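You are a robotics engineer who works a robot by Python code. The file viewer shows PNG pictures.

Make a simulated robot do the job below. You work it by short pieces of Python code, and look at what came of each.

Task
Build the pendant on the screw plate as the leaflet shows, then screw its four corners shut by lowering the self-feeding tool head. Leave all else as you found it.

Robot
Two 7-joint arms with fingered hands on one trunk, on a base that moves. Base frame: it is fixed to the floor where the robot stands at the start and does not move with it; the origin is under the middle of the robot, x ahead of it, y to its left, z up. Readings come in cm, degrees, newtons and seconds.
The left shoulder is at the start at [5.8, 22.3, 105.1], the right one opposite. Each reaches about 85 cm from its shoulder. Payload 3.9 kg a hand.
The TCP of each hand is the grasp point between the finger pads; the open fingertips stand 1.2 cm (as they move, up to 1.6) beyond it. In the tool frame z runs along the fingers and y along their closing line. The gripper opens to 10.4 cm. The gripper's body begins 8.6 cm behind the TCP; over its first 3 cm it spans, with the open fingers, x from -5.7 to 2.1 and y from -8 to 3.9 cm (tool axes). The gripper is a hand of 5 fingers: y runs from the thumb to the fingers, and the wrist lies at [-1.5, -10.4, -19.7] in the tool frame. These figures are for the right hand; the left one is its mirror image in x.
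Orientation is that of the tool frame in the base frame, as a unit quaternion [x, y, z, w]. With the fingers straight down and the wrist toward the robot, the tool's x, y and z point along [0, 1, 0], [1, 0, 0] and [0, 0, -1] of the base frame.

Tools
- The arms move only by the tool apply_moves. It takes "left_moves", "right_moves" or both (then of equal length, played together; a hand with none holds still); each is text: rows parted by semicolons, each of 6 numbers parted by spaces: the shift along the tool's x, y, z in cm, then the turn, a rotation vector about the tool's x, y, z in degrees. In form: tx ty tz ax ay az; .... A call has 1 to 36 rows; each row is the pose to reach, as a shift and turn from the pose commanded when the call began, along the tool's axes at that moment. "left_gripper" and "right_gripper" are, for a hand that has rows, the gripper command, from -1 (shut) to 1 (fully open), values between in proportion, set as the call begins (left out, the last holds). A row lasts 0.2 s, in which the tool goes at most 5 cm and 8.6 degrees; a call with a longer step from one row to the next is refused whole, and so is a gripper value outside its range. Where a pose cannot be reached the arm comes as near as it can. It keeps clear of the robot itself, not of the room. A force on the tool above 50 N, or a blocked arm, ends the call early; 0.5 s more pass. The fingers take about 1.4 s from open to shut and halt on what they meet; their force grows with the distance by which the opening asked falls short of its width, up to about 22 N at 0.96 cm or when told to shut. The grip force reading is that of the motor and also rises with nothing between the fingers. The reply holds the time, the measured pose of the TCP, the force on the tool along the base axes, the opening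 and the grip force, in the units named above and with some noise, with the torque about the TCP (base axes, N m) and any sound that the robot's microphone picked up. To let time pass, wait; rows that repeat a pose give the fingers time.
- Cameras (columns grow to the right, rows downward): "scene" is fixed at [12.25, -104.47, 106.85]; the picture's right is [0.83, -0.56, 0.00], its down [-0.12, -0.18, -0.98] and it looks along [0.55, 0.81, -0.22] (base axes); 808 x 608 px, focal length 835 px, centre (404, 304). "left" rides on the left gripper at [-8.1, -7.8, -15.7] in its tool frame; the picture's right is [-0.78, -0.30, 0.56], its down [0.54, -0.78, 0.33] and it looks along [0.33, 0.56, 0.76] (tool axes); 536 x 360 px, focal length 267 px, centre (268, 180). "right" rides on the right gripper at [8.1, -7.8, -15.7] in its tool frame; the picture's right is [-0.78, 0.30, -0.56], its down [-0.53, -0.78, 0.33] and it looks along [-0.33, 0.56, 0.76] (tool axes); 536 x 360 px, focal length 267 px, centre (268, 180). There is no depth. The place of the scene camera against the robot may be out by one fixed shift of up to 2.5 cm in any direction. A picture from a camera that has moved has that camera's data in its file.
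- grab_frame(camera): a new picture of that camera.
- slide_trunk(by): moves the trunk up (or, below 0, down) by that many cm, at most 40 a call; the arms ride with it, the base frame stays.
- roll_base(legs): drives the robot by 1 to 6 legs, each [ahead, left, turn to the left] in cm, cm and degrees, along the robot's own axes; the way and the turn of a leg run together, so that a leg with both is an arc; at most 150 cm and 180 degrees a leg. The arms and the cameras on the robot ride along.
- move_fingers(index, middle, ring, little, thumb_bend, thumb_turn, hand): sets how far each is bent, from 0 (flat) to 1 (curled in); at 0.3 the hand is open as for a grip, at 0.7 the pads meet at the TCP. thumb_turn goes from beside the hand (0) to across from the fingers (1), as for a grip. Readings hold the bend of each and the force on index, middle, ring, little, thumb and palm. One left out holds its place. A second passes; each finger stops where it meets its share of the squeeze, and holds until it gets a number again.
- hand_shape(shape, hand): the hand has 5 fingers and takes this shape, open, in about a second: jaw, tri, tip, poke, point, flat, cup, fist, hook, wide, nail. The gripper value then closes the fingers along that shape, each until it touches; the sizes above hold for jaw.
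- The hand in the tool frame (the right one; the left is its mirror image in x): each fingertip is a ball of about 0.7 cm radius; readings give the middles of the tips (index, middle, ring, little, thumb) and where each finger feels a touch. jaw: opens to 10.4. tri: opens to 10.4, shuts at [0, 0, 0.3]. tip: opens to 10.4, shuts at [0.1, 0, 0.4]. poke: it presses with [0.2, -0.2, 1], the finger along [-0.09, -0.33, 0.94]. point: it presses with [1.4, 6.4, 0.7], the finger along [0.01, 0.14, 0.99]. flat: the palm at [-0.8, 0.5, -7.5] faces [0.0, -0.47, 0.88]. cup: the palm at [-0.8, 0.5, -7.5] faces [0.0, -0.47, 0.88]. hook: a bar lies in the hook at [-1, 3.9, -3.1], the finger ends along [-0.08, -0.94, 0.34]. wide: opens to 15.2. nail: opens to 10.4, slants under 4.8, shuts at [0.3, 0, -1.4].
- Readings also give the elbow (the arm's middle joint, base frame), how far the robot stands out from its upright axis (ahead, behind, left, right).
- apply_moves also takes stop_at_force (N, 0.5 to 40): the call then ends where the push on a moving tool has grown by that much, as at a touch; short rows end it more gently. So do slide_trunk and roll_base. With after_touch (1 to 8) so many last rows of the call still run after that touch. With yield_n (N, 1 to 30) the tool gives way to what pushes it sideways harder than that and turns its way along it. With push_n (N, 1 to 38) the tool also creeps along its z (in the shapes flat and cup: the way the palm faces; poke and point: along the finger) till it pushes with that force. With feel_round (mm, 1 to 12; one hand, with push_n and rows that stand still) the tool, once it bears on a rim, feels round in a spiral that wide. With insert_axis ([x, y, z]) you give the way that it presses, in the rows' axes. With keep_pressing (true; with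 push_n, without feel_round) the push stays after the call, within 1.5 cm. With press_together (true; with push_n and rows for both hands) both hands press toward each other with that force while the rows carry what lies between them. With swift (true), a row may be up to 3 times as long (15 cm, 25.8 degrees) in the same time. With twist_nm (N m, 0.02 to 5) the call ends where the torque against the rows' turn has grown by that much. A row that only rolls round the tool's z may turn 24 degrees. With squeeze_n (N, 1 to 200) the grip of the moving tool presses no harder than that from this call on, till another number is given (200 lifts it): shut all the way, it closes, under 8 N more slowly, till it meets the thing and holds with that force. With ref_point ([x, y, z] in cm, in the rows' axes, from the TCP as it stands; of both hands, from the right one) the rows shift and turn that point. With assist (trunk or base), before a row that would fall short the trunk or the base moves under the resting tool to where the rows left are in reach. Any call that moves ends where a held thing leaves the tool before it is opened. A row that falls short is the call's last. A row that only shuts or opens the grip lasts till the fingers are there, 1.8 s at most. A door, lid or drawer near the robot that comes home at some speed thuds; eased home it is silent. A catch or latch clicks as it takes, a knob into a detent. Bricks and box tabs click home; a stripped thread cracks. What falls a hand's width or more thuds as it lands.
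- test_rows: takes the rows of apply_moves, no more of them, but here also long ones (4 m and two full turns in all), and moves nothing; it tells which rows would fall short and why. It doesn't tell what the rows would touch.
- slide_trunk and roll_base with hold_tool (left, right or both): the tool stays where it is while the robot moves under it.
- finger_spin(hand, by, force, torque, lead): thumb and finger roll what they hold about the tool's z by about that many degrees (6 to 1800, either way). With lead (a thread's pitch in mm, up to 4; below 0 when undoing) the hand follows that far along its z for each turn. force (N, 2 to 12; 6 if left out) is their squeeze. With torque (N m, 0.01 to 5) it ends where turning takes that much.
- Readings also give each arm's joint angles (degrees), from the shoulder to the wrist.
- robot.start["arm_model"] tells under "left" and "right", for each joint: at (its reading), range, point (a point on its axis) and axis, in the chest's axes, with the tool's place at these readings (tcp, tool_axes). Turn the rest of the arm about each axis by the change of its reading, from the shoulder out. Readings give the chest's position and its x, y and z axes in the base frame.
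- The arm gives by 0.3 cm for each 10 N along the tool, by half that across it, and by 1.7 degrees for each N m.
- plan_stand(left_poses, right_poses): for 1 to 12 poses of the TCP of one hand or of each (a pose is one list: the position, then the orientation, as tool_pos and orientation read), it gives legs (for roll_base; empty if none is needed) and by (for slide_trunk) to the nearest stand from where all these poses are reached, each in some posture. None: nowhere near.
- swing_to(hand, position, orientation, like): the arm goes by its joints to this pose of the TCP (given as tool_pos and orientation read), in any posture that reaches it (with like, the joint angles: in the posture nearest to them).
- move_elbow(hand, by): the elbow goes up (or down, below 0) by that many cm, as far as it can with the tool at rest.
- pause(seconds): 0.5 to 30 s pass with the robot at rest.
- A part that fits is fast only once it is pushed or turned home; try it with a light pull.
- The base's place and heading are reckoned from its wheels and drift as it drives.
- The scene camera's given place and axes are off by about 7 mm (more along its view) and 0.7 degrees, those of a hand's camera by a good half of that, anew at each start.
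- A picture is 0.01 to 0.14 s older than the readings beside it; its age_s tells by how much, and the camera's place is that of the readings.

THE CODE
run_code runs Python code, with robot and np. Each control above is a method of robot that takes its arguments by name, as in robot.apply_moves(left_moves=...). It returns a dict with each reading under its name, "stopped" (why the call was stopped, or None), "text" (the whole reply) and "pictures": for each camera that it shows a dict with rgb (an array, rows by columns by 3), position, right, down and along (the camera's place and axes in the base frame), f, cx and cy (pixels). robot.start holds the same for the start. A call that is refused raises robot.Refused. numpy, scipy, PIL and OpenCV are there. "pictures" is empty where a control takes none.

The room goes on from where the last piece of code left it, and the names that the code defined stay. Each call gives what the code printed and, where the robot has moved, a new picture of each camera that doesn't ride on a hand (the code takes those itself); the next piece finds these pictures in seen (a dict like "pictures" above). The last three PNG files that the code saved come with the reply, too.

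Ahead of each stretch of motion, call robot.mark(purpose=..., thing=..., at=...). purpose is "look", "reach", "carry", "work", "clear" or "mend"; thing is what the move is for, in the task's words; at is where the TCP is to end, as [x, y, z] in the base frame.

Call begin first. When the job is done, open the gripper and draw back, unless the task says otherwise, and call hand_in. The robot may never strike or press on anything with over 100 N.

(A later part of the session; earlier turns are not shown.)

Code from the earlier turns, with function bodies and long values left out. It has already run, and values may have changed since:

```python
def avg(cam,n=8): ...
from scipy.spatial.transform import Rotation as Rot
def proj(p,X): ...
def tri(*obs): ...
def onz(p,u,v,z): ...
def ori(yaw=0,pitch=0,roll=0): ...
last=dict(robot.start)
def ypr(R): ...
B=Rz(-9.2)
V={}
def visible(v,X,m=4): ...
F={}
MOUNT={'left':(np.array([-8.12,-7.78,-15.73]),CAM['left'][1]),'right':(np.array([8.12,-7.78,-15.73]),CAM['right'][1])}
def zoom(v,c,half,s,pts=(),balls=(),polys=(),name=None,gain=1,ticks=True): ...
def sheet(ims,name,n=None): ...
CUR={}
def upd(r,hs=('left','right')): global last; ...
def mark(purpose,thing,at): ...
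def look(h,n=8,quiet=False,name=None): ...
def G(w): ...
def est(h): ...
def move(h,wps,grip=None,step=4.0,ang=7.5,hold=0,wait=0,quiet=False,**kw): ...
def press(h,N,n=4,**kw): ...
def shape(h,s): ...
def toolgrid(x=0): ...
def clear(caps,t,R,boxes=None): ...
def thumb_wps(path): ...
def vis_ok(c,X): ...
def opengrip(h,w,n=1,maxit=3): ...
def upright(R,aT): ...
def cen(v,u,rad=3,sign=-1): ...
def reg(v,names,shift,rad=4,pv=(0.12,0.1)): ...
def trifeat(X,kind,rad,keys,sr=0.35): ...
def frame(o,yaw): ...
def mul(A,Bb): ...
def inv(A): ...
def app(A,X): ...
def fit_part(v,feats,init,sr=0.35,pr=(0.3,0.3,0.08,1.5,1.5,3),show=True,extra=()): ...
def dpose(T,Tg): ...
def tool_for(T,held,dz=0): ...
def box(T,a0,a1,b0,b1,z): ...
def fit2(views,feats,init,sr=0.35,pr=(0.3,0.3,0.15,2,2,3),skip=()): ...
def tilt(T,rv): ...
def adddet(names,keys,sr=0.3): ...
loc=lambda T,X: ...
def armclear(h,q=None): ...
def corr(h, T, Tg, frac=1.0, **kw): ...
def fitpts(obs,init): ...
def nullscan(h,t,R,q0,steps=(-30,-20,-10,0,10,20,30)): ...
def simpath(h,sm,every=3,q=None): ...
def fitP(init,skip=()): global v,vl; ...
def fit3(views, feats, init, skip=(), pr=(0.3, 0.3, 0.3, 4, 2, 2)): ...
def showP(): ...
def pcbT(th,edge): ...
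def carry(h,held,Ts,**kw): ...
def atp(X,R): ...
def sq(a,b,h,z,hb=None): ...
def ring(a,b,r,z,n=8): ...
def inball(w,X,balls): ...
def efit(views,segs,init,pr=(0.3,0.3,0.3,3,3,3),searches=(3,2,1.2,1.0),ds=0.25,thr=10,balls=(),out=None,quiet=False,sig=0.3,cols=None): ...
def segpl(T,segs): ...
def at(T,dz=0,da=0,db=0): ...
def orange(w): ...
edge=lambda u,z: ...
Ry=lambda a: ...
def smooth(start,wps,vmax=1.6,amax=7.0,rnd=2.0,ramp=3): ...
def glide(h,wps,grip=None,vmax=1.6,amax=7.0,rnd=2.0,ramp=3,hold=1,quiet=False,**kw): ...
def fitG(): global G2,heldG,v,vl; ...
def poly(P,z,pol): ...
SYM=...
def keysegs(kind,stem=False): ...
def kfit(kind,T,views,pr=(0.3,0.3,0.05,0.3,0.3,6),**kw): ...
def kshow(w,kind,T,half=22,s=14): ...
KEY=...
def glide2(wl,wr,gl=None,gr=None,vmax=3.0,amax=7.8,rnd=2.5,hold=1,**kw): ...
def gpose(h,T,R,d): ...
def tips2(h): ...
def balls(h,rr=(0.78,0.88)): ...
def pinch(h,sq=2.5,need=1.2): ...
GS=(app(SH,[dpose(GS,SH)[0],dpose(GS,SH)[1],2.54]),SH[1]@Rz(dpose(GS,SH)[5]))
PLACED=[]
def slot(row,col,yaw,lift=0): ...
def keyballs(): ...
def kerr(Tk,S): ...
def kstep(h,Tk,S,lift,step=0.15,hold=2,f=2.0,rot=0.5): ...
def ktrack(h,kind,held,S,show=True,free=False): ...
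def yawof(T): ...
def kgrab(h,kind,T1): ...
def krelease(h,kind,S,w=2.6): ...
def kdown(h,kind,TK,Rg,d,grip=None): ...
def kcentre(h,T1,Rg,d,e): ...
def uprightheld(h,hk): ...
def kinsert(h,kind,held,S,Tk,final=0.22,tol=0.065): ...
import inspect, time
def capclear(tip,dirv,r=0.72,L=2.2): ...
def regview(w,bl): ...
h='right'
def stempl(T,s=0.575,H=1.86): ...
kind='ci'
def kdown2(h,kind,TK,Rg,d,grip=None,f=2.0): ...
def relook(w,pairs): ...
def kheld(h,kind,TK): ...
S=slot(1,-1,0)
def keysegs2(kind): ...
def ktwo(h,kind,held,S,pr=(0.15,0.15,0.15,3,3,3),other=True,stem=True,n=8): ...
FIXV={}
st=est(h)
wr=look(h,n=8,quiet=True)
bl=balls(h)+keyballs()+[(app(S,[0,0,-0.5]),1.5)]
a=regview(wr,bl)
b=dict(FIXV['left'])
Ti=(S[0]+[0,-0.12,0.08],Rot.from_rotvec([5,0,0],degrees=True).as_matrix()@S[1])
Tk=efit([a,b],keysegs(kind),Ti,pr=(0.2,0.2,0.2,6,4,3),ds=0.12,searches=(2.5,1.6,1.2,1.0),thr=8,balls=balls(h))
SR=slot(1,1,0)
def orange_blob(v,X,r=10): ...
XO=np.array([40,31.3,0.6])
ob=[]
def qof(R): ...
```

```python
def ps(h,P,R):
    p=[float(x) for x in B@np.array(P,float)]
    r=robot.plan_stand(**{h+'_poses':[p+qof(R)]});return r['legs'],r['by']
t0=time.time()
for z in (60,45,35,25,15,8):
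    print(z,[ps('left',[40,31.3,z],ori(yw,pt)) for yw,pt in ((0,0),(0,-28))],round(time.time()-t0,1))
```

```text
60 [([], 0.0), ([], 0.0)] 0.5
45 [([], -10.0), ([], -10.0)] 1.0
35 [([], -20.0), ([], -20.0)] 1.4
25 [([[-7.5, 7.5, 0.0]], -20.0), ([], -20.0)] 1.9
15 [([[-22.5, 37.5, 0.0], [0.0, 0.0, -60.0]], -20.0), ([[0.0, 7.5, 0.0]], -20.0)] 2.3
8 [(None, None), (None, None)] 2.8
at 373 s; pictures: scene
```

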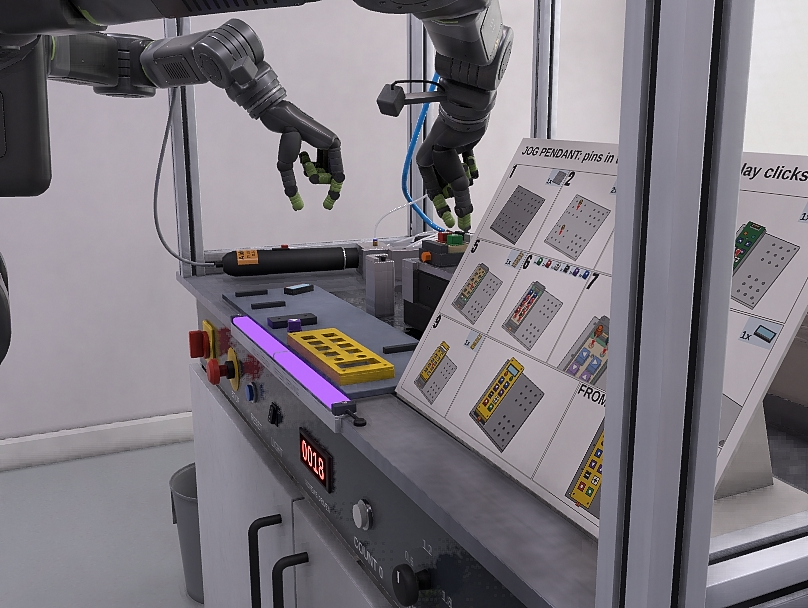

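```python
def fakeview(h,t,R):
    m,A=MOUNT[h];Ac=R@A;return dict(h=h,position=t+R@m,right=Ac[:,0],down=Ac[:,1],along=Ac[:,2],f=267.2,cx=268.,cy=180.,rgb=np.zeros((360,536,3),np.uint8))
S=slot(3,1,180)
for t,R in (([73,-22,98],ori(60)),([73,-22,98],ori(75)),([73,-21,97],ori(70,0,-10)),([72,-22,96],ori(60,0,-10)),([74,-21,97],ori(80,0,-10))):
    v=fakeview('right',np.array(t,float),R);d=S[0]-v['position'];print(t,ypr(R),np.round(v['position']),np.round(proj(v,S[0])),np.round(d/np.linalg.norm(d),2),round(np.linalg.norm(d)))
h='left';TK=KEY['P'][1];Rg=ori(-15,2,15);g=gpose(h,TK,Rg,0.17);st=est(h)
sm=smooth(st,[(g[0]+[1,2,7],Rg),(g[0],Rg)],3,7,2,3);q=simpath(h,sm)
hk=mul(inv(g),TK);Tg=tool_for(S,hk,1.2);print(Tg[0],ypr(Tg[1]))
sm=smooth(g,[(g[0]+[0,0,5],Rg),([68,-6,95],ori(-45,2,15)),(Tg[0]+[-2,0.5,2.7],Tg[1]),Tg],2.4,7,2,3);q=simpath(h,sm,q=q)
```

```text
[73, -22, 98] [60. -0.  0.] [ 62. -25. 114.] [310. 129.] [ 0.66  0.46 -0.59] 35
[73, -22, 98] [75. -0.  0.] [ 63. -27. 114.] [333. 158.] [ 0.62  0.53 -0.58] 36
[73, -21, 97] [ 70.  -0. -10.] [ 60. -25. 111.] [321. 152.] [ 0.72  0.46 -0.52] 35
[72, -22, 96] [ 60.  -0. -10.] [ 59. -23. 110.] [319. 123.] [ 0.76  0.43 -0.49] 35
[74, -21, 97] [ 80.  -0. -10.] [ 62. -27. 111.] [326. 170.] [ 0.67  0.53 -0.52] 35
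0 [67.6  6.3 95.6] [ 86.  53. -87. 131.  51. -75.  67.] 0.0 elb [ 50.  39. 115.] 
3 [64.2  0.1 92.8] [ 84.  35. -93. 133.  41. -92.  80.] 0.0 elb [ 56.  32. 113.] 
6 [60.9 -6.  88.7] [  79.   16. -100.  128.   34. -105.   89.] 0.0 elb [ 59.  22. 110.] 
9 [60.1 -7.5 83.3] [  74.   13. -106.  123.   27. -102.   92.] 0.01 elb [ 59.  20. 107.] 
[85.43 -8.46 94.19] [-90.38   1.84  15.1 ]
0 [60.1 -7.5 84.1] [  75.   13. -105.  123.   28. -103.   92.] 0.01 elb [ 59.  20. 107.] 
3 [61.6 -7.2 89.6] [  81.   16.  -99.  127.   35. -100.   84.] 0.0 elb [ 59.  22. 111.] 
6 [66.8 -6.2 94. ] [ 89.  28. -96. 126.  42. -77.  59.] 0.0 elb [ 58.  28. 116.] 
9 [73.2 -6.7 95.6] [ 93.  32. -96. 112.  59. -54.  26.] 0.01 elb [ 57.  30. 118.] 
12 [79.9 -7.5 96.5] [ 94.  28. -95.  89.  92. -44. -24.] 0.01 elb [ 58.  28. 118.] 
15 [85.  -8.3 94.8] [ 88.  20. -89.  68. 107. -51. -55.] 0.0 elb [ 60.  24. 115.] 
16 [85.4 -8.5 94.2] [ 87.  19. -89.  66. 107. -51. -56.] 0.02 elb [ 60.  23. 115.]
at 373 s; pictures: none, as the robot has not moved
```

```python
for t,R in (([69,-25,96],ori(40,0,-10)),([70,-24,96],ori(30,0,-5)),([70,-24,97],ori(40,0,0)),([70,-23,95],ori(40,0,-15)),([70,-24,95],ori(35,0,-10))):
    v=fakeview('right',np.array(t,float),R);d=S[0]-v['position'];print(t,ypr(R),np.round(v['position']),np.round(proj(v,S[0])),[visible(v,S[0]+o) for o in ([0,0,0],[-1,-1,-1.2],[0,-3,0],[5,0,0])],np.round(d/np.linalg.norm(d),2),round(np.linalg.norm(d)))
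st=est('right');sm=smooth(st,[(st[0]+[-1,-0.5,2.5],st[1]),([70,-24,96],ori(35,0,-10))],3,7,2,3);q=simpath('right',sm)
```

```text
[69, -25, 96] [ 40.  -0. -10.] [ 56. -22. 110.] [294.  59.] [True, True, True, True] [ 0.8   0.36 -0.47] 37
[70, -24, 96] [30. -0. -5.] [ 59. -20. 111.] [268.  48.] [True, True, True, True] [ 0.78  0.33 -0.53] 34
[70, -24, 97] [40. -0.  0.] [ 59. -23. 113.] [288.  76.] [True, True, True, True] [ 0.74  0.4  -0.55] 36
[70, -23, 95] [ 40.  -0. -15.] [ 56. -19. 108.] [300.  68.] [True, True, True, True] [ 0.84  0.3  -0.44] 35
[70, -24, 95] [ 35.  -0. -10.] [ 57. -20. 109.] [287.  49.] [True, True, True, True] [ 0.82  0.33 -0.47] 34
0 [ 80.  -11.1  95.5] [ 100.   29. -107.   85.  115.  -41.  -50.] 0.01 elb [ 58. -44. 121.] [24.2, 12.2, 13.5]
3 [ 77.  -14.7  96.8] [ 111.   36. -117.  100.  103.  -32.  -22.] 0.01 elb [ 55. -48. 125.] [29.2, 13.7, 12.5]
6 [ 73.5 -19.4  96.4] [ 121.   41. -129.  115.   74.  -31.   25.] 0.0 elb [ 52. -50. 129.] [33.9, 15.8, 12.6]
9 [ 70.4 -23.5  96. ] [ 122.   48. -129.  125.   59.  -44.   52.] 0.0 elb [ 49. -53. 128.] [35.1, 18.8, 14.4]
10 [ 70. -24.  96.] [ 122.   49. -129.  126.   57.  -46.   54.] 0.02 elb [ 49. -54. 128.] [35.2, 19.2, 14.6]
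at 373 s; pictures: none, as the robot has not moved
```

```python
h='left';kind='tri';mark('reach','purple key',g[0]);sr=est('right')
r=glide2([([66,3.5,94.5],ori(-15,0,3)),(g[0]+[0.8,1.5,7],Rg),(g[0]+[0,0,2.2],Rg)],[(sr[0]+[-1,-0.5,2.2],sr[1]),([70,-24,96.5],ori(38,0,-5))],gl=G(2.2),gr=G(1.8),vmax=2.6,hold=2)
FIXV={};print(last['right_shape'],last['right_fingertips'])
w=look(h,n=6);T1=kfit(kind,TK,[w],pr=(0.1,0.1,0.01,0.1,0.1,3),balls=balls(h))
zoom(w,proj(w,app(T1,[0,0,-.6])),35,14,polys=segpl(T1,keysegs(kind)(w,T1)),gain=1.4,name='z.png')
wr=look('right',n=6,name='a.png')
```

```text
left t=375.9 [60.07 -7.36 85.2 ] ypr [-15.42   1.79  15.11] F [0.73 0.52 0.6 ] T [ 0.02 -0.02 -0.05] w 2.31 g 0.1 ff [0.0, 0.0, 0.1, 0.1, 0.0, 0.0] q [75.5, 14.1, -104.0, 125.0, 29.0, -103.3, 90.8] elb [ 58.81  20.42 107.61]
right t=375.9 [ 69.86 -23.9   96.41] ypr [38.07  0.24 -4.92] F [0.13 0.43 0.  ] T [ 0.01 -0.02 -0.02] w 1.9 g 0.1 ff [0.1, 0.1, 0.0, 0.0, 0.0, 0.1] q [116.5, 53.7, -121.8, 124.1, 65.7, -44.1, 42.5] elb [ 47.66 -55.91 124.9 ]
  >> left_mean force [0.0, -0.02, -0.32]
  >> right_mean force [-0.09, 0.02, 0.08]
tip [[-0.04, 1.64, 0.37], [-0.84, -0.41, -4.77], [-2.54, -0.75, -5.66], [-3.59, -0.84, -6.17], [-0.09, -1.7, 0.36]]
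L250 n 10 med 0.11 d [ 0.07  0.13 -0.05 -0.05 -0.01 -0.06] tool [60.11 -7.41 85.25] [-15.38   1.91  14.92] raw-tool [-0.04  0.05 -0.05]
efit d [-0.02 -0.01 -0.   -0.01 -0.   -0.47] [(75, 0.22)]
R251 n 14 med 0.09 d [-0.07  0.1  -0.03  0.01 -0.05  0.03] tool [ 69.99 -24.04  96.36] [37.98  0.36 -4.87] raw-tool [-0.13  0.14  0.05]
at 377 s; pictures: scene, z.png, a.png
```

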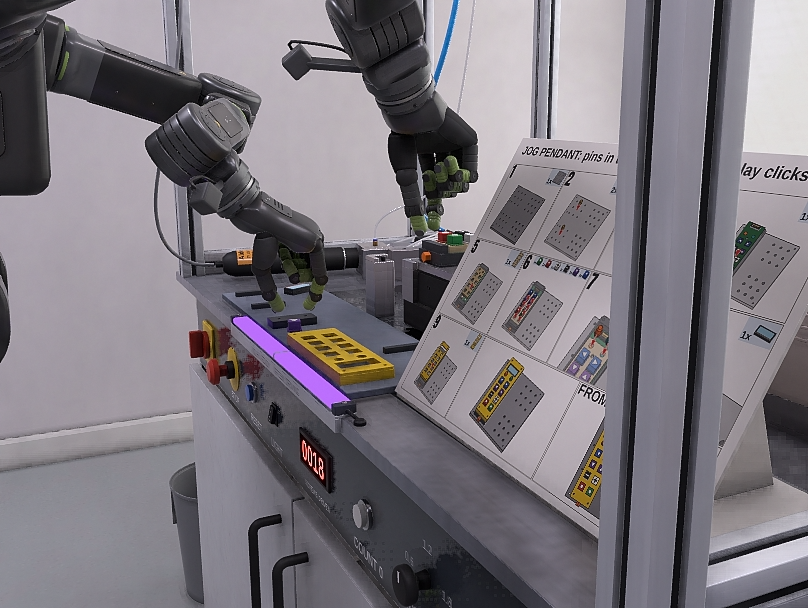

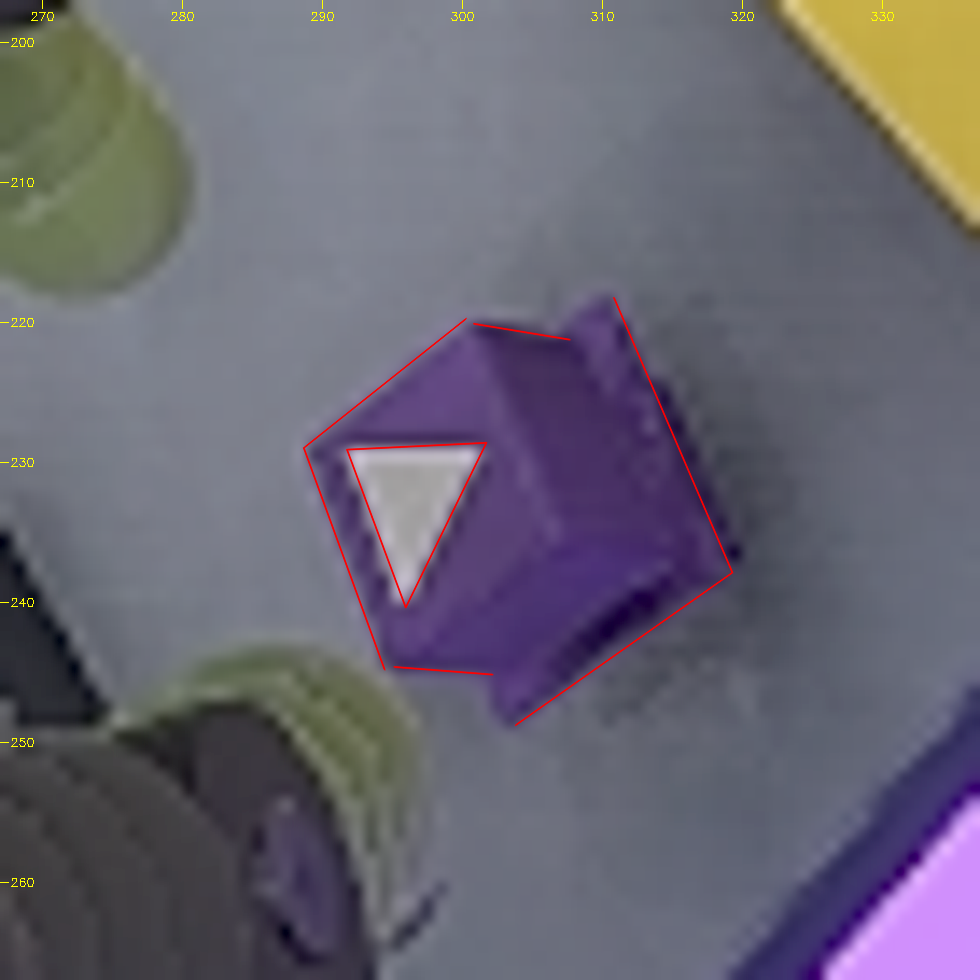

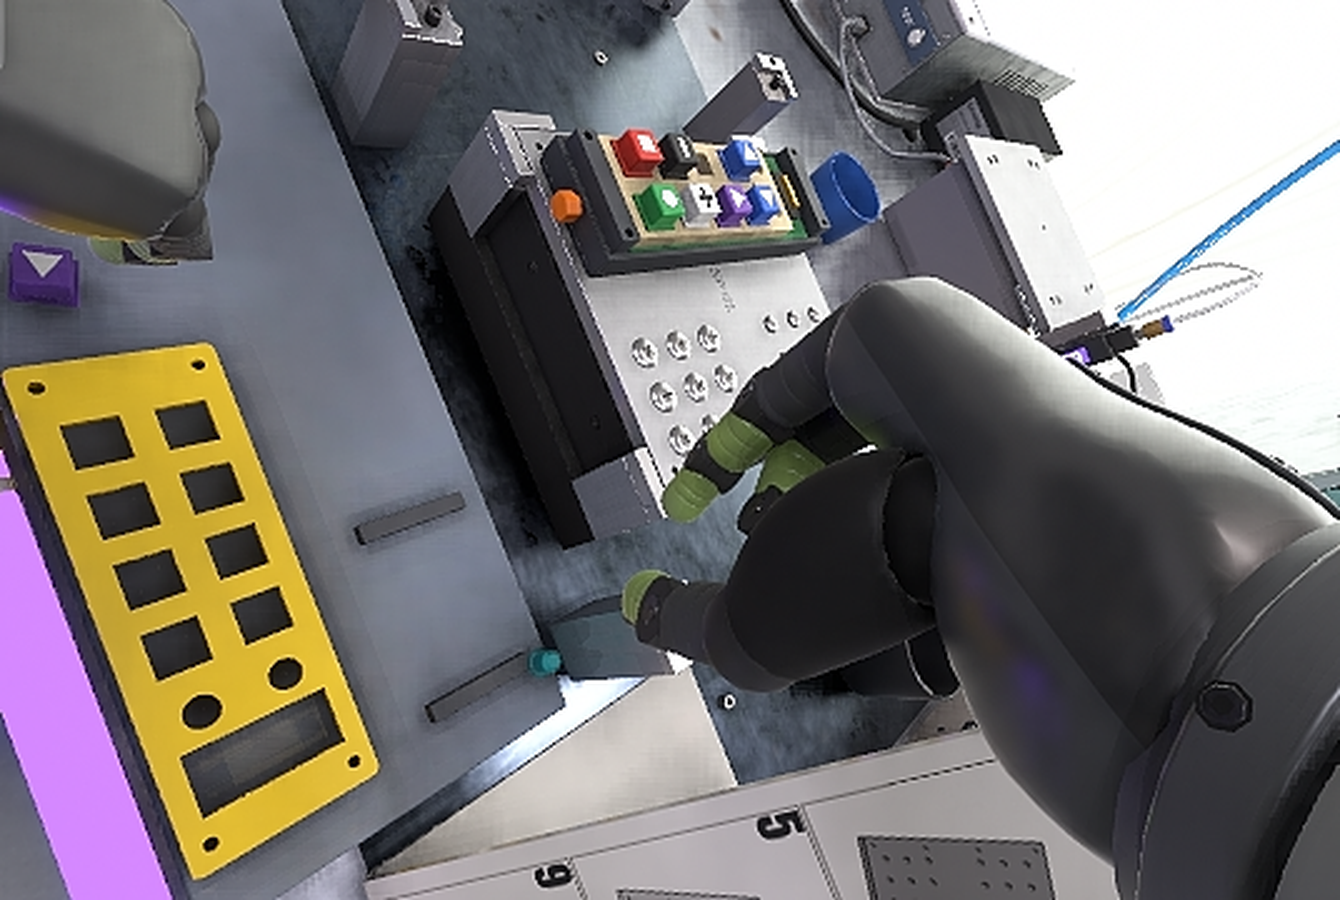

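```python
FIXV['right']=regview(wr,keyballs());print(FIXV['right']['position']-wr['position'])
CUR[h]=w['tool']
T1=kdown2(h,kind,TK,Rg,0.17,f=2.5)
```

```text
[-0.05  0.02 -0.03]
left t=378.3 [60.24 -7.49 83.33] ypr [-14.96   2.17  15.17] F [-0.1   0.59  0.  ] T [-0.    0.02 -0.02] w 2.31 g 0.0 ff [0.0, 0.1, 0.1, 0.0, 0.0, 0.0] q [73.6, 13.7, -105.9, 122.9, 26.2, -102.1, 91.5] elb [ 58.47  20.37 106.81]
  >> left_mean force [-0.16, -0.43, -0.21]
key moved [-0.04 -0.01 -0.   -0.01  0.    0.56] pinch-key (world) [ 0.06 -0.   -0.06] tips [[1.93, -0.45, -0.07], [-1.77, 0.45, -0.1]]
at 378 s; pictures: scene, z.png
```

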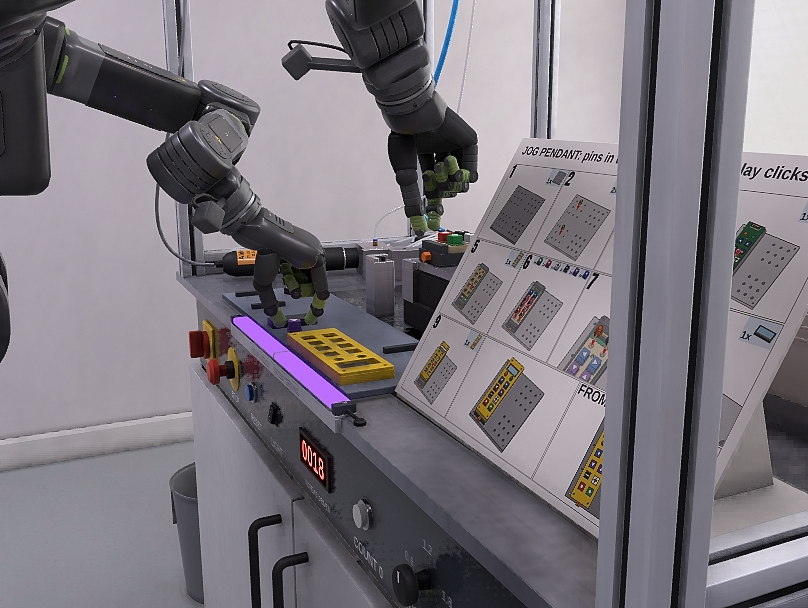

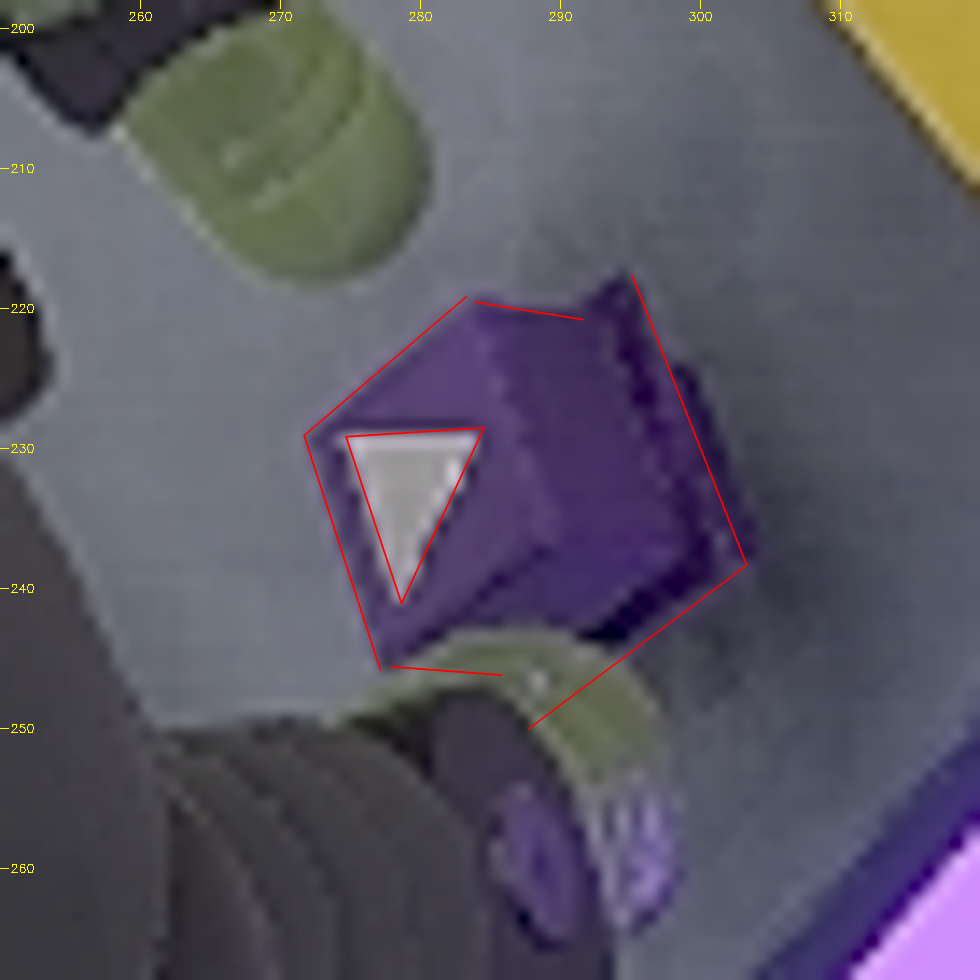

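```python
st=est(h);r=move(h,[(st[0]+[-0.03,0,-0.13],st[1])],hold=1,quiet=True)
F['kP']['gone']=True
r=pinch(h,2.5);heldK=kheld(h,kind,TK)
```

```text
left t=380.3 [60.02 -7.57 83.28] ypr [-14.96   2.17  15.17] F [-0.49  0.53  1.  ] T [ 0.04 -0.02 -0.02] w 1.06 g 2.3 ff [2.9, 0.0, 0.0, 0.0, 2.9, 0.0] q [73.4, 13.5, -106.0, 122.9, 26.1, -102.3, 91.6] elb [ 58.84  20.1  106.86]
  >> left_mean force [0.01, -0.12, 0.19]
  >> left_touch [[-0.09, 0.8, 0.29], None, None, None, [-0.01, -0.73, 0.38]]
[[-0.1, 1.37, 0.51], [0.87, -0.38, -4.97], [2.45, -0.74, -5.8], [3.68, -0.82, -6.51], [0.0, -1.27, 0.34]]
L253 n 8 med 0.19 d [-0.04  0.   -0.01 -0.   -0.02  0.03] tool [60.12 -7.6  83.31] [-14.89   2.27  14.98] raw-tool [-0.1   0.03 -0.03]
before [ 0.12 -0.04  0.23] touch mid y 0.03500000000000003
grab moved [ 0.09 -0.05 -0.   -0.8   0.08 -1.23]
held [0.1  0.06 0.22] ball depth [0.27 0.19]
at 380 s; pictures: scene, z.png
```

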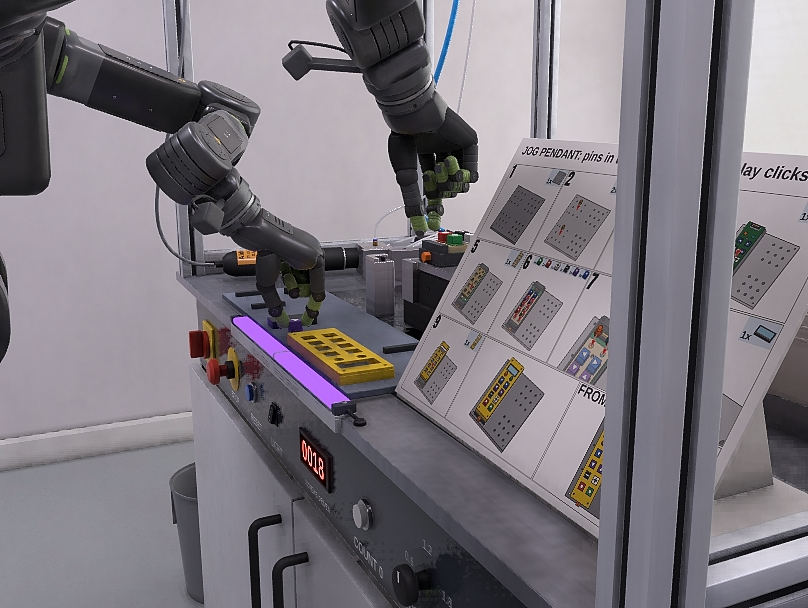

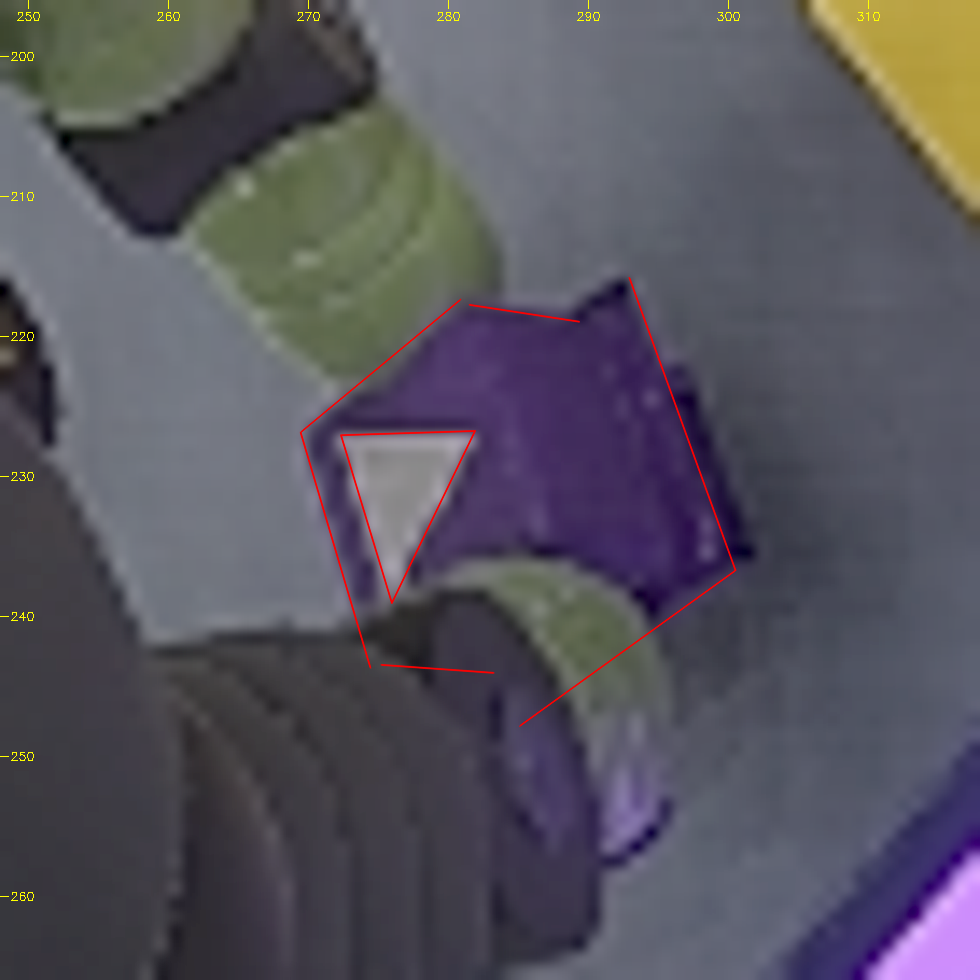

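```python
S=slot(3,1,180);Tg=tool_for(S,heldK,1.2);print(Tg[0],ypr(Tg[1]))
mark('carry','purple key',Tg[0]);t,R=est(h)
r=glide(h,[(t+[0,0,4.5],R),([68,-5,95],ori(-45,2,15)),(Tg[0]+[-2.5,1.2,2.7],Tg[1]),(Tg[0]+[0,0,1.5],Tg[1]),Tg],vmax=2.3,rnd=1.8,hold=2)
Tk,heldK=ktwo(h,kind,heldK,S,pr=(0.15,0.15,0.15,2.5,2.5,3))
```

```text
[85.37 -8.36 94.2 ] [-89.03   2.26  15.01]
left t=384.4 [85.48 -8.39 94.2 ] ypr [-88.92   1.94  15.  ] F [ 0.61 -0.61 -0.8 ] T [ 0.02 -0.04  0.  ] w 1.07 g 2.3 ff [2.7, 0.0, 0.0, 0.0, 2.8, 0.0] q [86.5, 20.1, -87.3, 67.6, 104.2, -51.2, -53.6] elb [ 59.02  23.52 114.26]
  >> left_mean force [0.49, -0.14, -0.15]
  >> left_touch [[-0.1, 0.84, 0.38], None, None, None, [0.02, -0.67, 0.4]]
efit d [ 0.07 -0.08 -0.16  0.51  1.51  1.27] [(67, 0.3), (75, 0.42)]
stem [0.24 0.02 1.15] rot [0.83 1.48 1.47]
held [0.12 0.13 0.39]
at 385 s; pictures: scene, z.png
```

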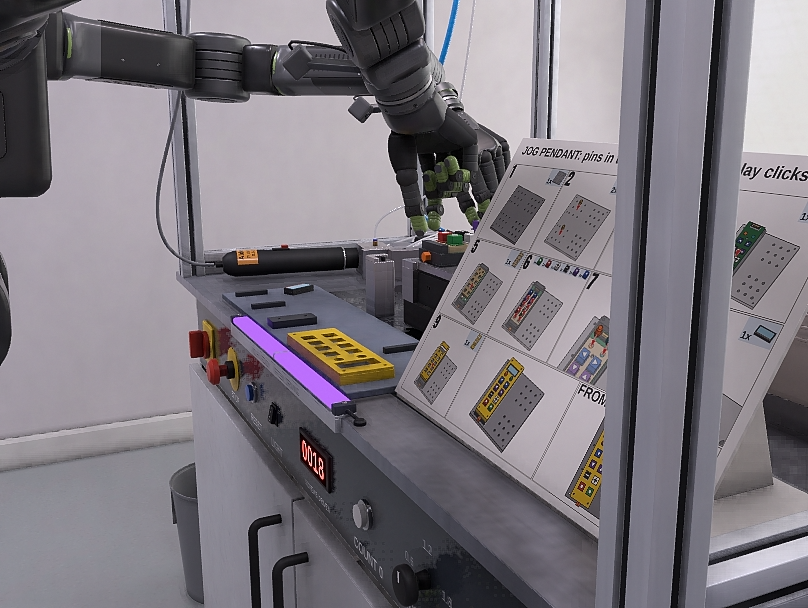

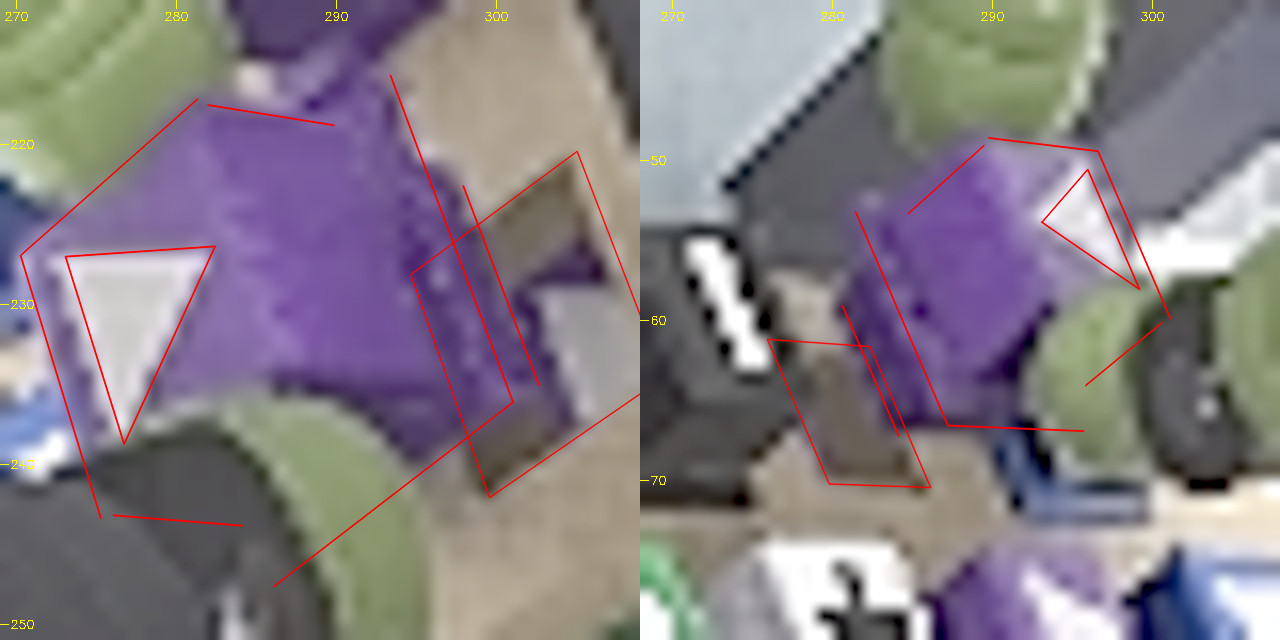

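```python
SEATED=[('bar',slot(2,1,0)),('tri',slot(4,-1,-90)),('tri',slot(4,1,90)),('plus',slot(2,-1,90)),('tri',slot(3,-1,0)),('sq',slot(1,1,0)),('ci',slot(1,-1,0))]
def aseg(w,T):
    out=[]
    for kd,Sk in SEATED:
        Lk=mul(inv(GS),Sk)
        for s_ in SYM[kd]: out.append((app(Lk,s_[0]),app(Lk,s_[1]))+tuple(s_[2:]))
    return out
def regview2(w,bl,quiet=True):
    v0=regview(w,bl+keyballs())
    Gv=efit([v0],aseg,GS,pr=(0.06,0.06,0.06,0.1,0.1,0.1),ds=0.15,searches=(1.5,1.0),balls=bl,quiet=quiet)
    D=mul(GS,inv(Gv));v=dict(v0);v['position']=app(D,v0['position'])
    for k in ('right','down','along'): v[k]=D[1]@v0[k]
    v['tool']=mul(D,v0['tool']);return v
wl=look('left',n=8);wr=look('right',n=8);T0=Tk
bl=balls(h)+[(app(T0,[0,0,-0.7]),1.3),(app(T0,[0,0,-1.5]),0.9)]
for f_ in (lambda w:regview(w,bl+keyballs()),lambda w:regview2(w,bl,False),lambda w:w):
    a,b=f_(wl),f_(wr);print('shift',a['position']-wl['position'],b['position']-wr['position'])
    T2=efit([a,b],keysegs2(kind),mul(a['tool'],heldK),pr=(0.15,0.15,0.15,3,3,3),ds=0.12,searches=(2.2,1.6,1.2,1.0),thr=8,balls=balls(h));print(kerr(T2,S),dpose(T2,S)[3:],mul(inv(a['tool']),T2)[0])
a,b=regview2(wl,bl),regview2(wr,bl)
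hole=[app(S,p) for p in [(-.6,-.6,-1.24),(.6,-.6,-1.24),(.6,.6,-1.24),(-.6,.6,-1.24)]]
T2=efit([a,b],keysegs2(kind),mul(a['tool'],heldK),pr=(0.15,0.15,0.15,3,3,3),ds=0.12,searches=(2.2,1.6,1.2,1.0),thr=8,balls=balls(h))
sheet([zoom(v,proj(v,app(T2,[0,0,-1.7])),33,10,polys=segpl(T2,keysegs2(kind)(v,T2))+[hole]+segpl(GS,aseg(v,GS)),gain=1.6) for v in (a,b)],'z.png')
```

```text
L255 n 7 med 0.19 d [ 0.04 -0.07  0.07  0.01  0.03 -0.02] tool [85.53 -8.32 94.26] [-88.84   1.94  15.06] raw-tool [-0.05 -0.07 -0.06]
R256 n 14 med 0.15 d [-0.06  0.09 -0.03  0.01 -0.08  0.02] tool [ 70.04 -24.    96.36] [37.99  0.34 -4.88] raw-tool [-0.16  0.13  0.04]
shift [0.07 0.03 0.04] [-0.05  0.01 -0.03]
efit d [ 0.    0.    0.01 -1.15  0.73 -0.51] [(65, 0.25), (71, 0.42)]
[ 0.22 -0.02  1.15] [-0.3   2.21  0.94] [0.13 0.13 0.39]
efit d [ 0.03  0.02  0.01 -0.02  0.02 -0.  ] [(92, 0.19)]
efit d [-0.04  0.02 -0.05  0.    0.    0.  ] [(102, 0.16)]
shift [0.03 0.   0.03] [-0.01 -0.01  0.02]
efit d [-0.04  0.04  0.08 -1.01  0.6  -0.17] [(71, 0.21), (81, 0.17)]
[0.16 0.   1.23] [-0.15  2.07  1.29] [0.11 0.1  0.3 ]
shift [0. 0. 0.] [0. 0. 0.]
efit d [-0.04  0.04  0.09 -0.95  0.57 -0.11] [(68, 0.22), (82, 0.17)]
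[ 0.12 -0.    1.19] [-0.1   2.06  1.34] [0.11 0.1  0.3 ]
efit d [-0.04  0.04  0.08 -1.01  0.6  -0.17] [(71, 0.21), (81, 0.17)]
at 385 s; pictures: z.png
```

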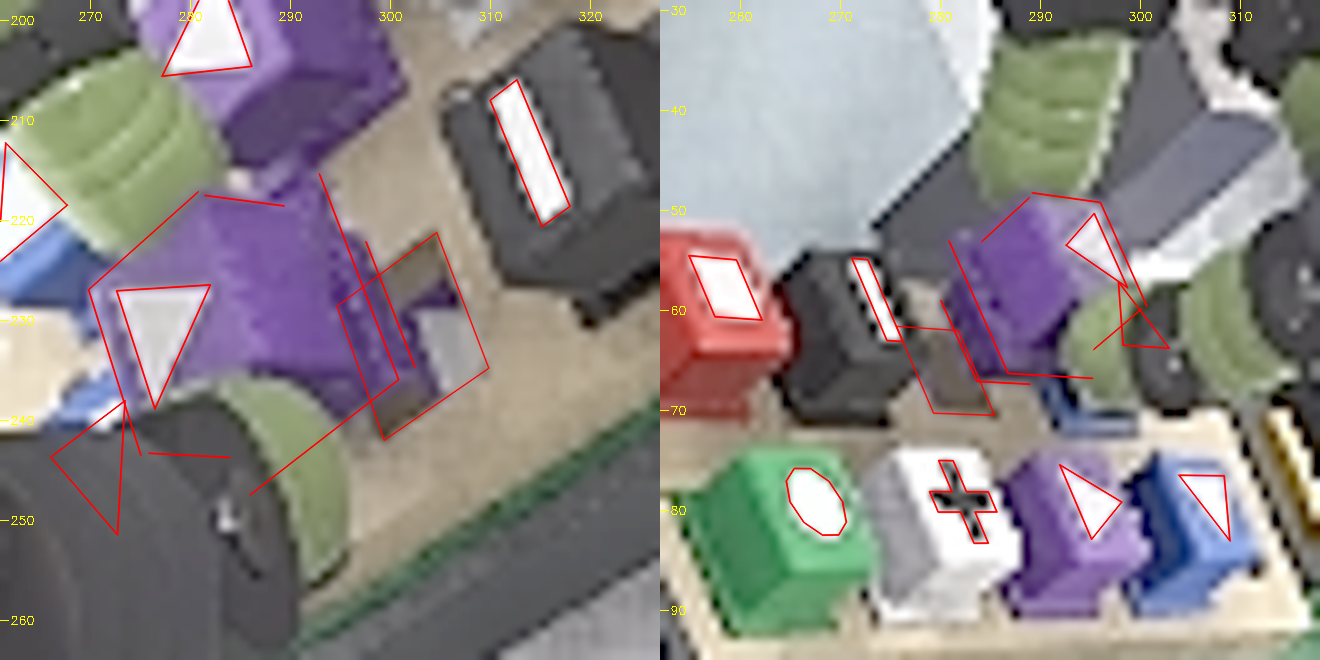

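```python
def ktwo(h,kind,held,S,pr=(0.15,0.15,0.15,3,3,3),stem=True,n=8,T0=None):
    o='left' if h=='right' else 'right'
    w=look(h,n=n,quiet=True);wo=look(o,n=n,quiet=True);Tm=mul(w['tool'],held) if T0 is None else T0
    bl=balls(h)+[(app(Tm,[0,0,-0.7]),1.3),(app(Tm,[0,0,-1.5]),0.9)]
    vs=[regview2(w,bl),regview2(wo,bl)]
    Tm=mul(vs[0]['tool'],held) if T0 is None else T0;sg=keysegs2(kind) if stem else keysegs(kind)
    T2=efit(vs,sg,Tm,pr=pr,ds=0.12,searches=(2.2,1.6,1.2,1.0),thr=8,balls=balls(h))
    print('stem',kerr(T2,S),'rot',Rot.from_matrix(T2[1]@S[1].T).as_rotvec(degrees=True))
    hole=[app(S,p) for p in [(-.6,-.6,-1.24),(.6,-.6,-1.24),(.6,.6,-1.24),(-.6,.6,-1.24)]]
    sheet([zoom(v,proj(v,app(T2,[0,0,-1.2])),20,16,polys=segpl(T2,sg(v,T2))+[hole],gain=1.6) for v in vs],'z.png')
    hk=mul(inv(vs[0]['tool']),T2);print('held',hk[0]);CUR[h]=vs[0]['tool'];return T2,hk
heldK=mul(inv(a['tool']),T2);CUR[h]=a['tool'];Tk=T2
kstep(h,Tk,S,0.85,step=0.2,f=3)
Tk,heldK=ktwo(h,kind,heldK,S,pr=(0.1,0.1,0.1,2,2,2))
```

```text
left t=385.8 [85.28 -8.35 93.76] ypr [-90.06   1.79  15.02] F [0.87 0.24 0.2 ] T [ 0.01  0.01 -0.03] w 1.07 g 2.6 ff [2.8, 0.0, 0.0, 0.0, 2.7, 0.1] q [85.9, 20.1, -86.9, 67.4, 104.6, -51.7, -55.3] elb [ 59.27  23.55 113.93]
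  >> left_mean force [1.01, 0.05, 0.1]
  >> left_touch [[-0.06, 0.89, 0.43], None, None, None, [-0.04, -0.67, 0.45]]
efit d [ 0.02 -0.   -0.01 -2.62  1.28 -2.01] [(70, 0.23), (78, 0.25)]
stem [-0.09 -0.08  0.78] rot [-2.63  3.4  -1.95]
held [0.12 0.1  0.32]
at 386 s; pictures: scene, z.png
```

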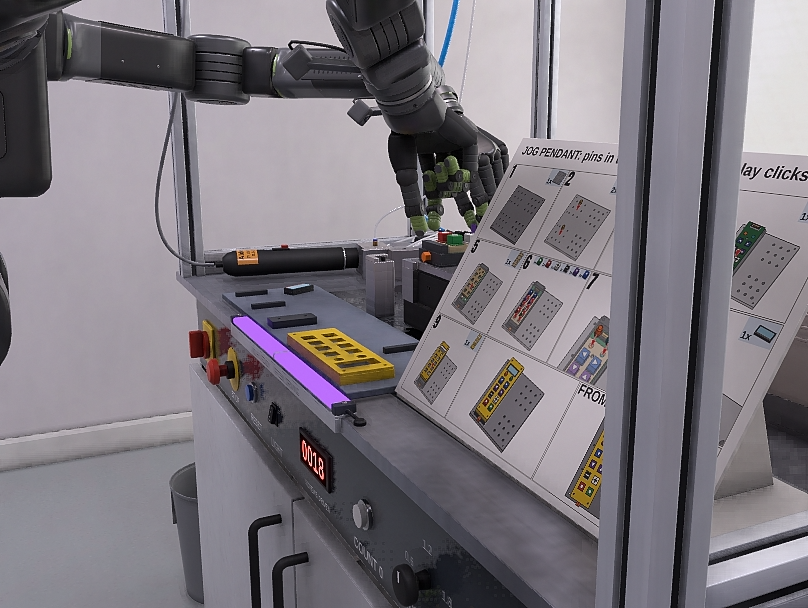

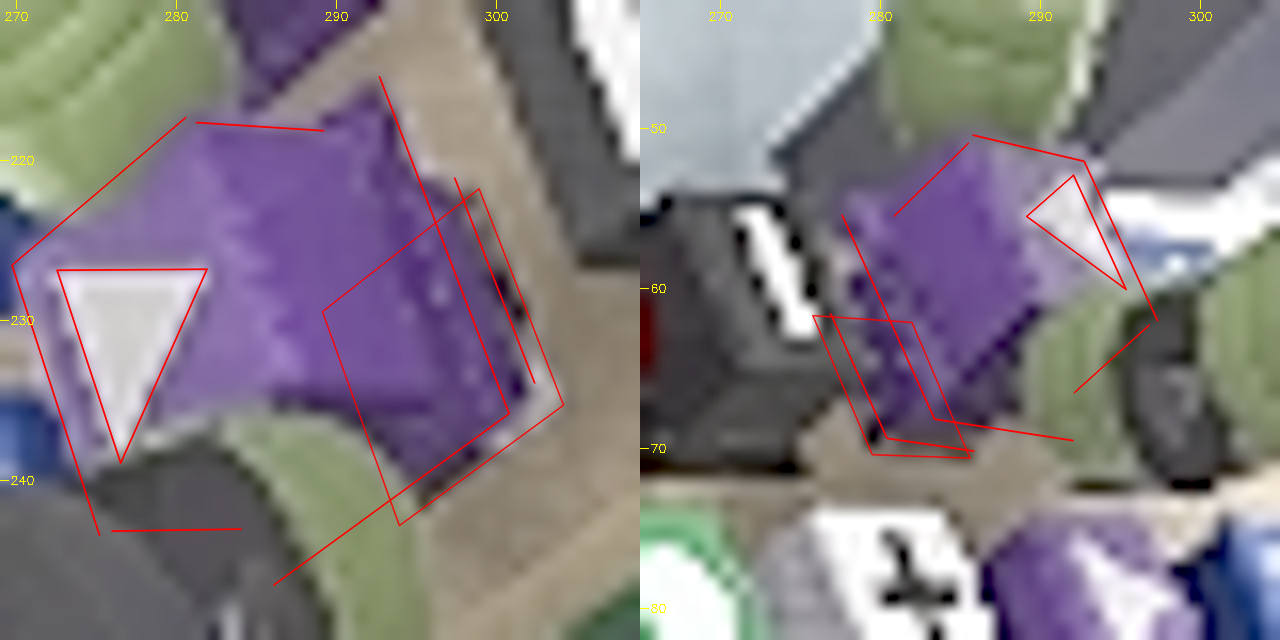

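```python
hk0=(heldK[0],mul(inv(a['tool']),T2)[1])
st=est(h);r=move(h,[(st[0]+[0.06,0.02,-0.02],st[1]),(st[0]+[0.06,0.02,-0.34],st[1])],step=0.15,hold=1,stop_at_force=3)
Tk,hk=ktwo(h,kind,hk0,S,pr=(0.1,0.1,0.1,3,4,2),stem=False);print(last['left_bend'])
```

```text
left t=387.4 [85.51 -8.18 93.43] ypr [-90.06   1.79  15.02] F [-0.39  0.54 -0.1 ] T [-0.02 -0.04 -0.02] w 1.07 g 2.8 ff [2.7, 0.1, 0.0, 0.0, 2.6, 0.0] q [85.4, 20.1, -86.9, 67.1, 104.5, -51.5, -55.6] elb [ 59.45  23.73 113.9 ]
  >> left_touch [[-0.07, 0.83, 0.5], None, None, None, [-0.16, -0.73, 0.44]]
efit d [-0.   -0.01 -0.02 -2.78  0.41 -0.55] [(64, 0.32), (63, 0.25)]
stem [-0.01 -0.04  0.42] rot [-2.83  2.6  -0.48]
held [0.12 0.12 0.34]
[0.65, 0.96, 0.98, 0.99, 0.67, 1.0]
at 387 s; pictures: scene, z.png
```

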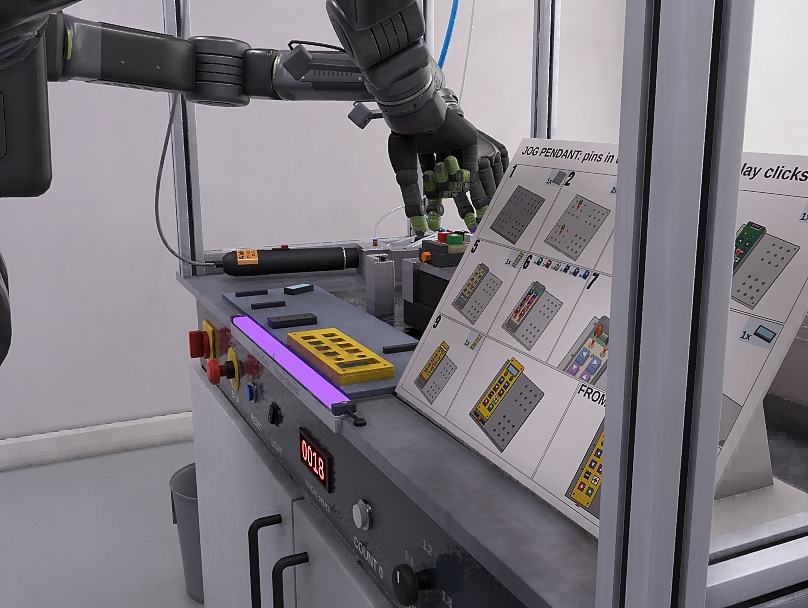

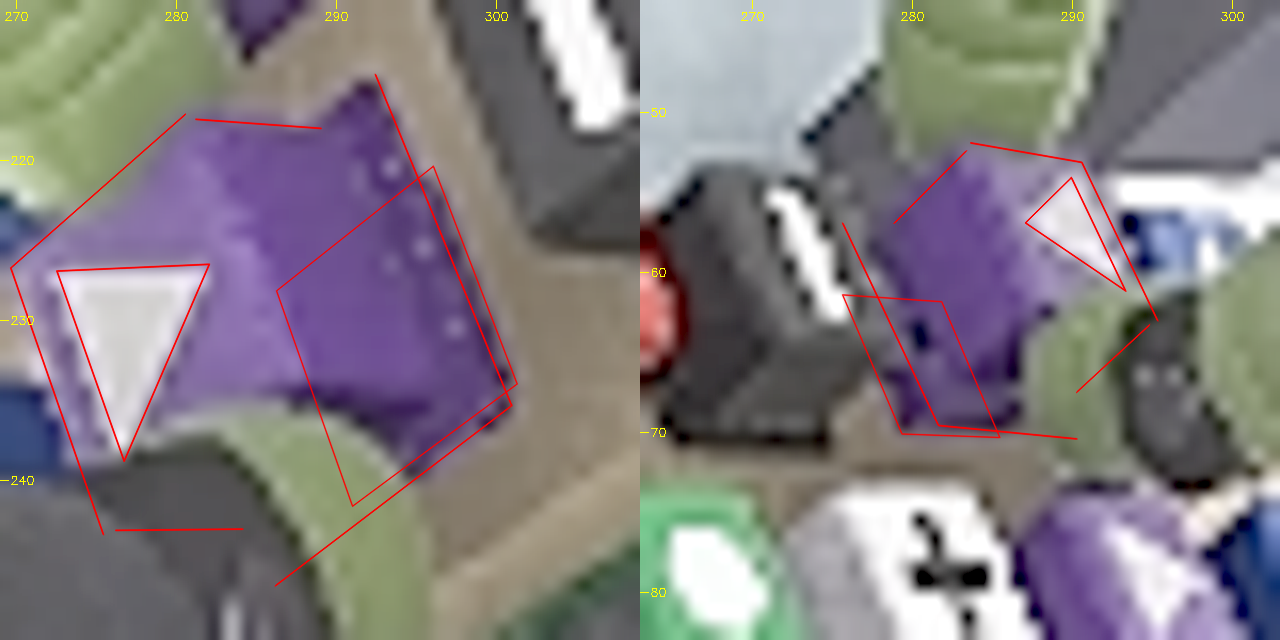

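```python
st=est(h);mark('clear','purple key',st[0]+[0,0,1.6])
r=upd(robot.move_fingers(thumb_bend=0.6,hand=h),(h,));print(r['left_finger forces'],r['left_fingertips'])
if r['left_finger forces'][4]<0.5:
    r=move(h,[(st[0]+[0,0,0.5],st[1]),(st[0]+[0,0,1.6],st[1])],step=0.5,hold=1)
Tk,hk=ktwo(h,kind,hk0,S,pr=(0.15,0.15,0.2,5,5,3),stem=False,T0=(S[0]+[0,0,0.05],S[1]))
```

```text
[0.0, 0.0, 0.0, 0.0, 0.0, 0.1] [[-0.15, 1.38, 0.39], [0.92, -0.37, -5.12], [2.46, -0.7, -6.0], [3.58, -0.72, -6.51], [-0.06, -1.76, 0.38]]
left t=389.8 [85.29 -8.29 94.92] ypr [-90.06   1.79  15.02] F [-0.68 -0.82  0.  ] T [-0.01 -0.03  0.01] w 1.52 g 0.0 ff [0.0, 0.0, 0.0, 0.0, 0.1, 0.0] q [87.8, 20.2, -87.8, 67.8, 105.9, -52.1, -54.7] elb [ 59.53  23.58 114.79]
efit d [-0.    0.02 -0.04 -0.45  1.14  0.42] [(80, 0.07), (78, 0.15)]
stem [-0.04  0.    0.01] rot [-0.45  1.14  0.42]
held [-0.37 -0.04  2.13]
at 390 s; pictures: scene, z.png
```

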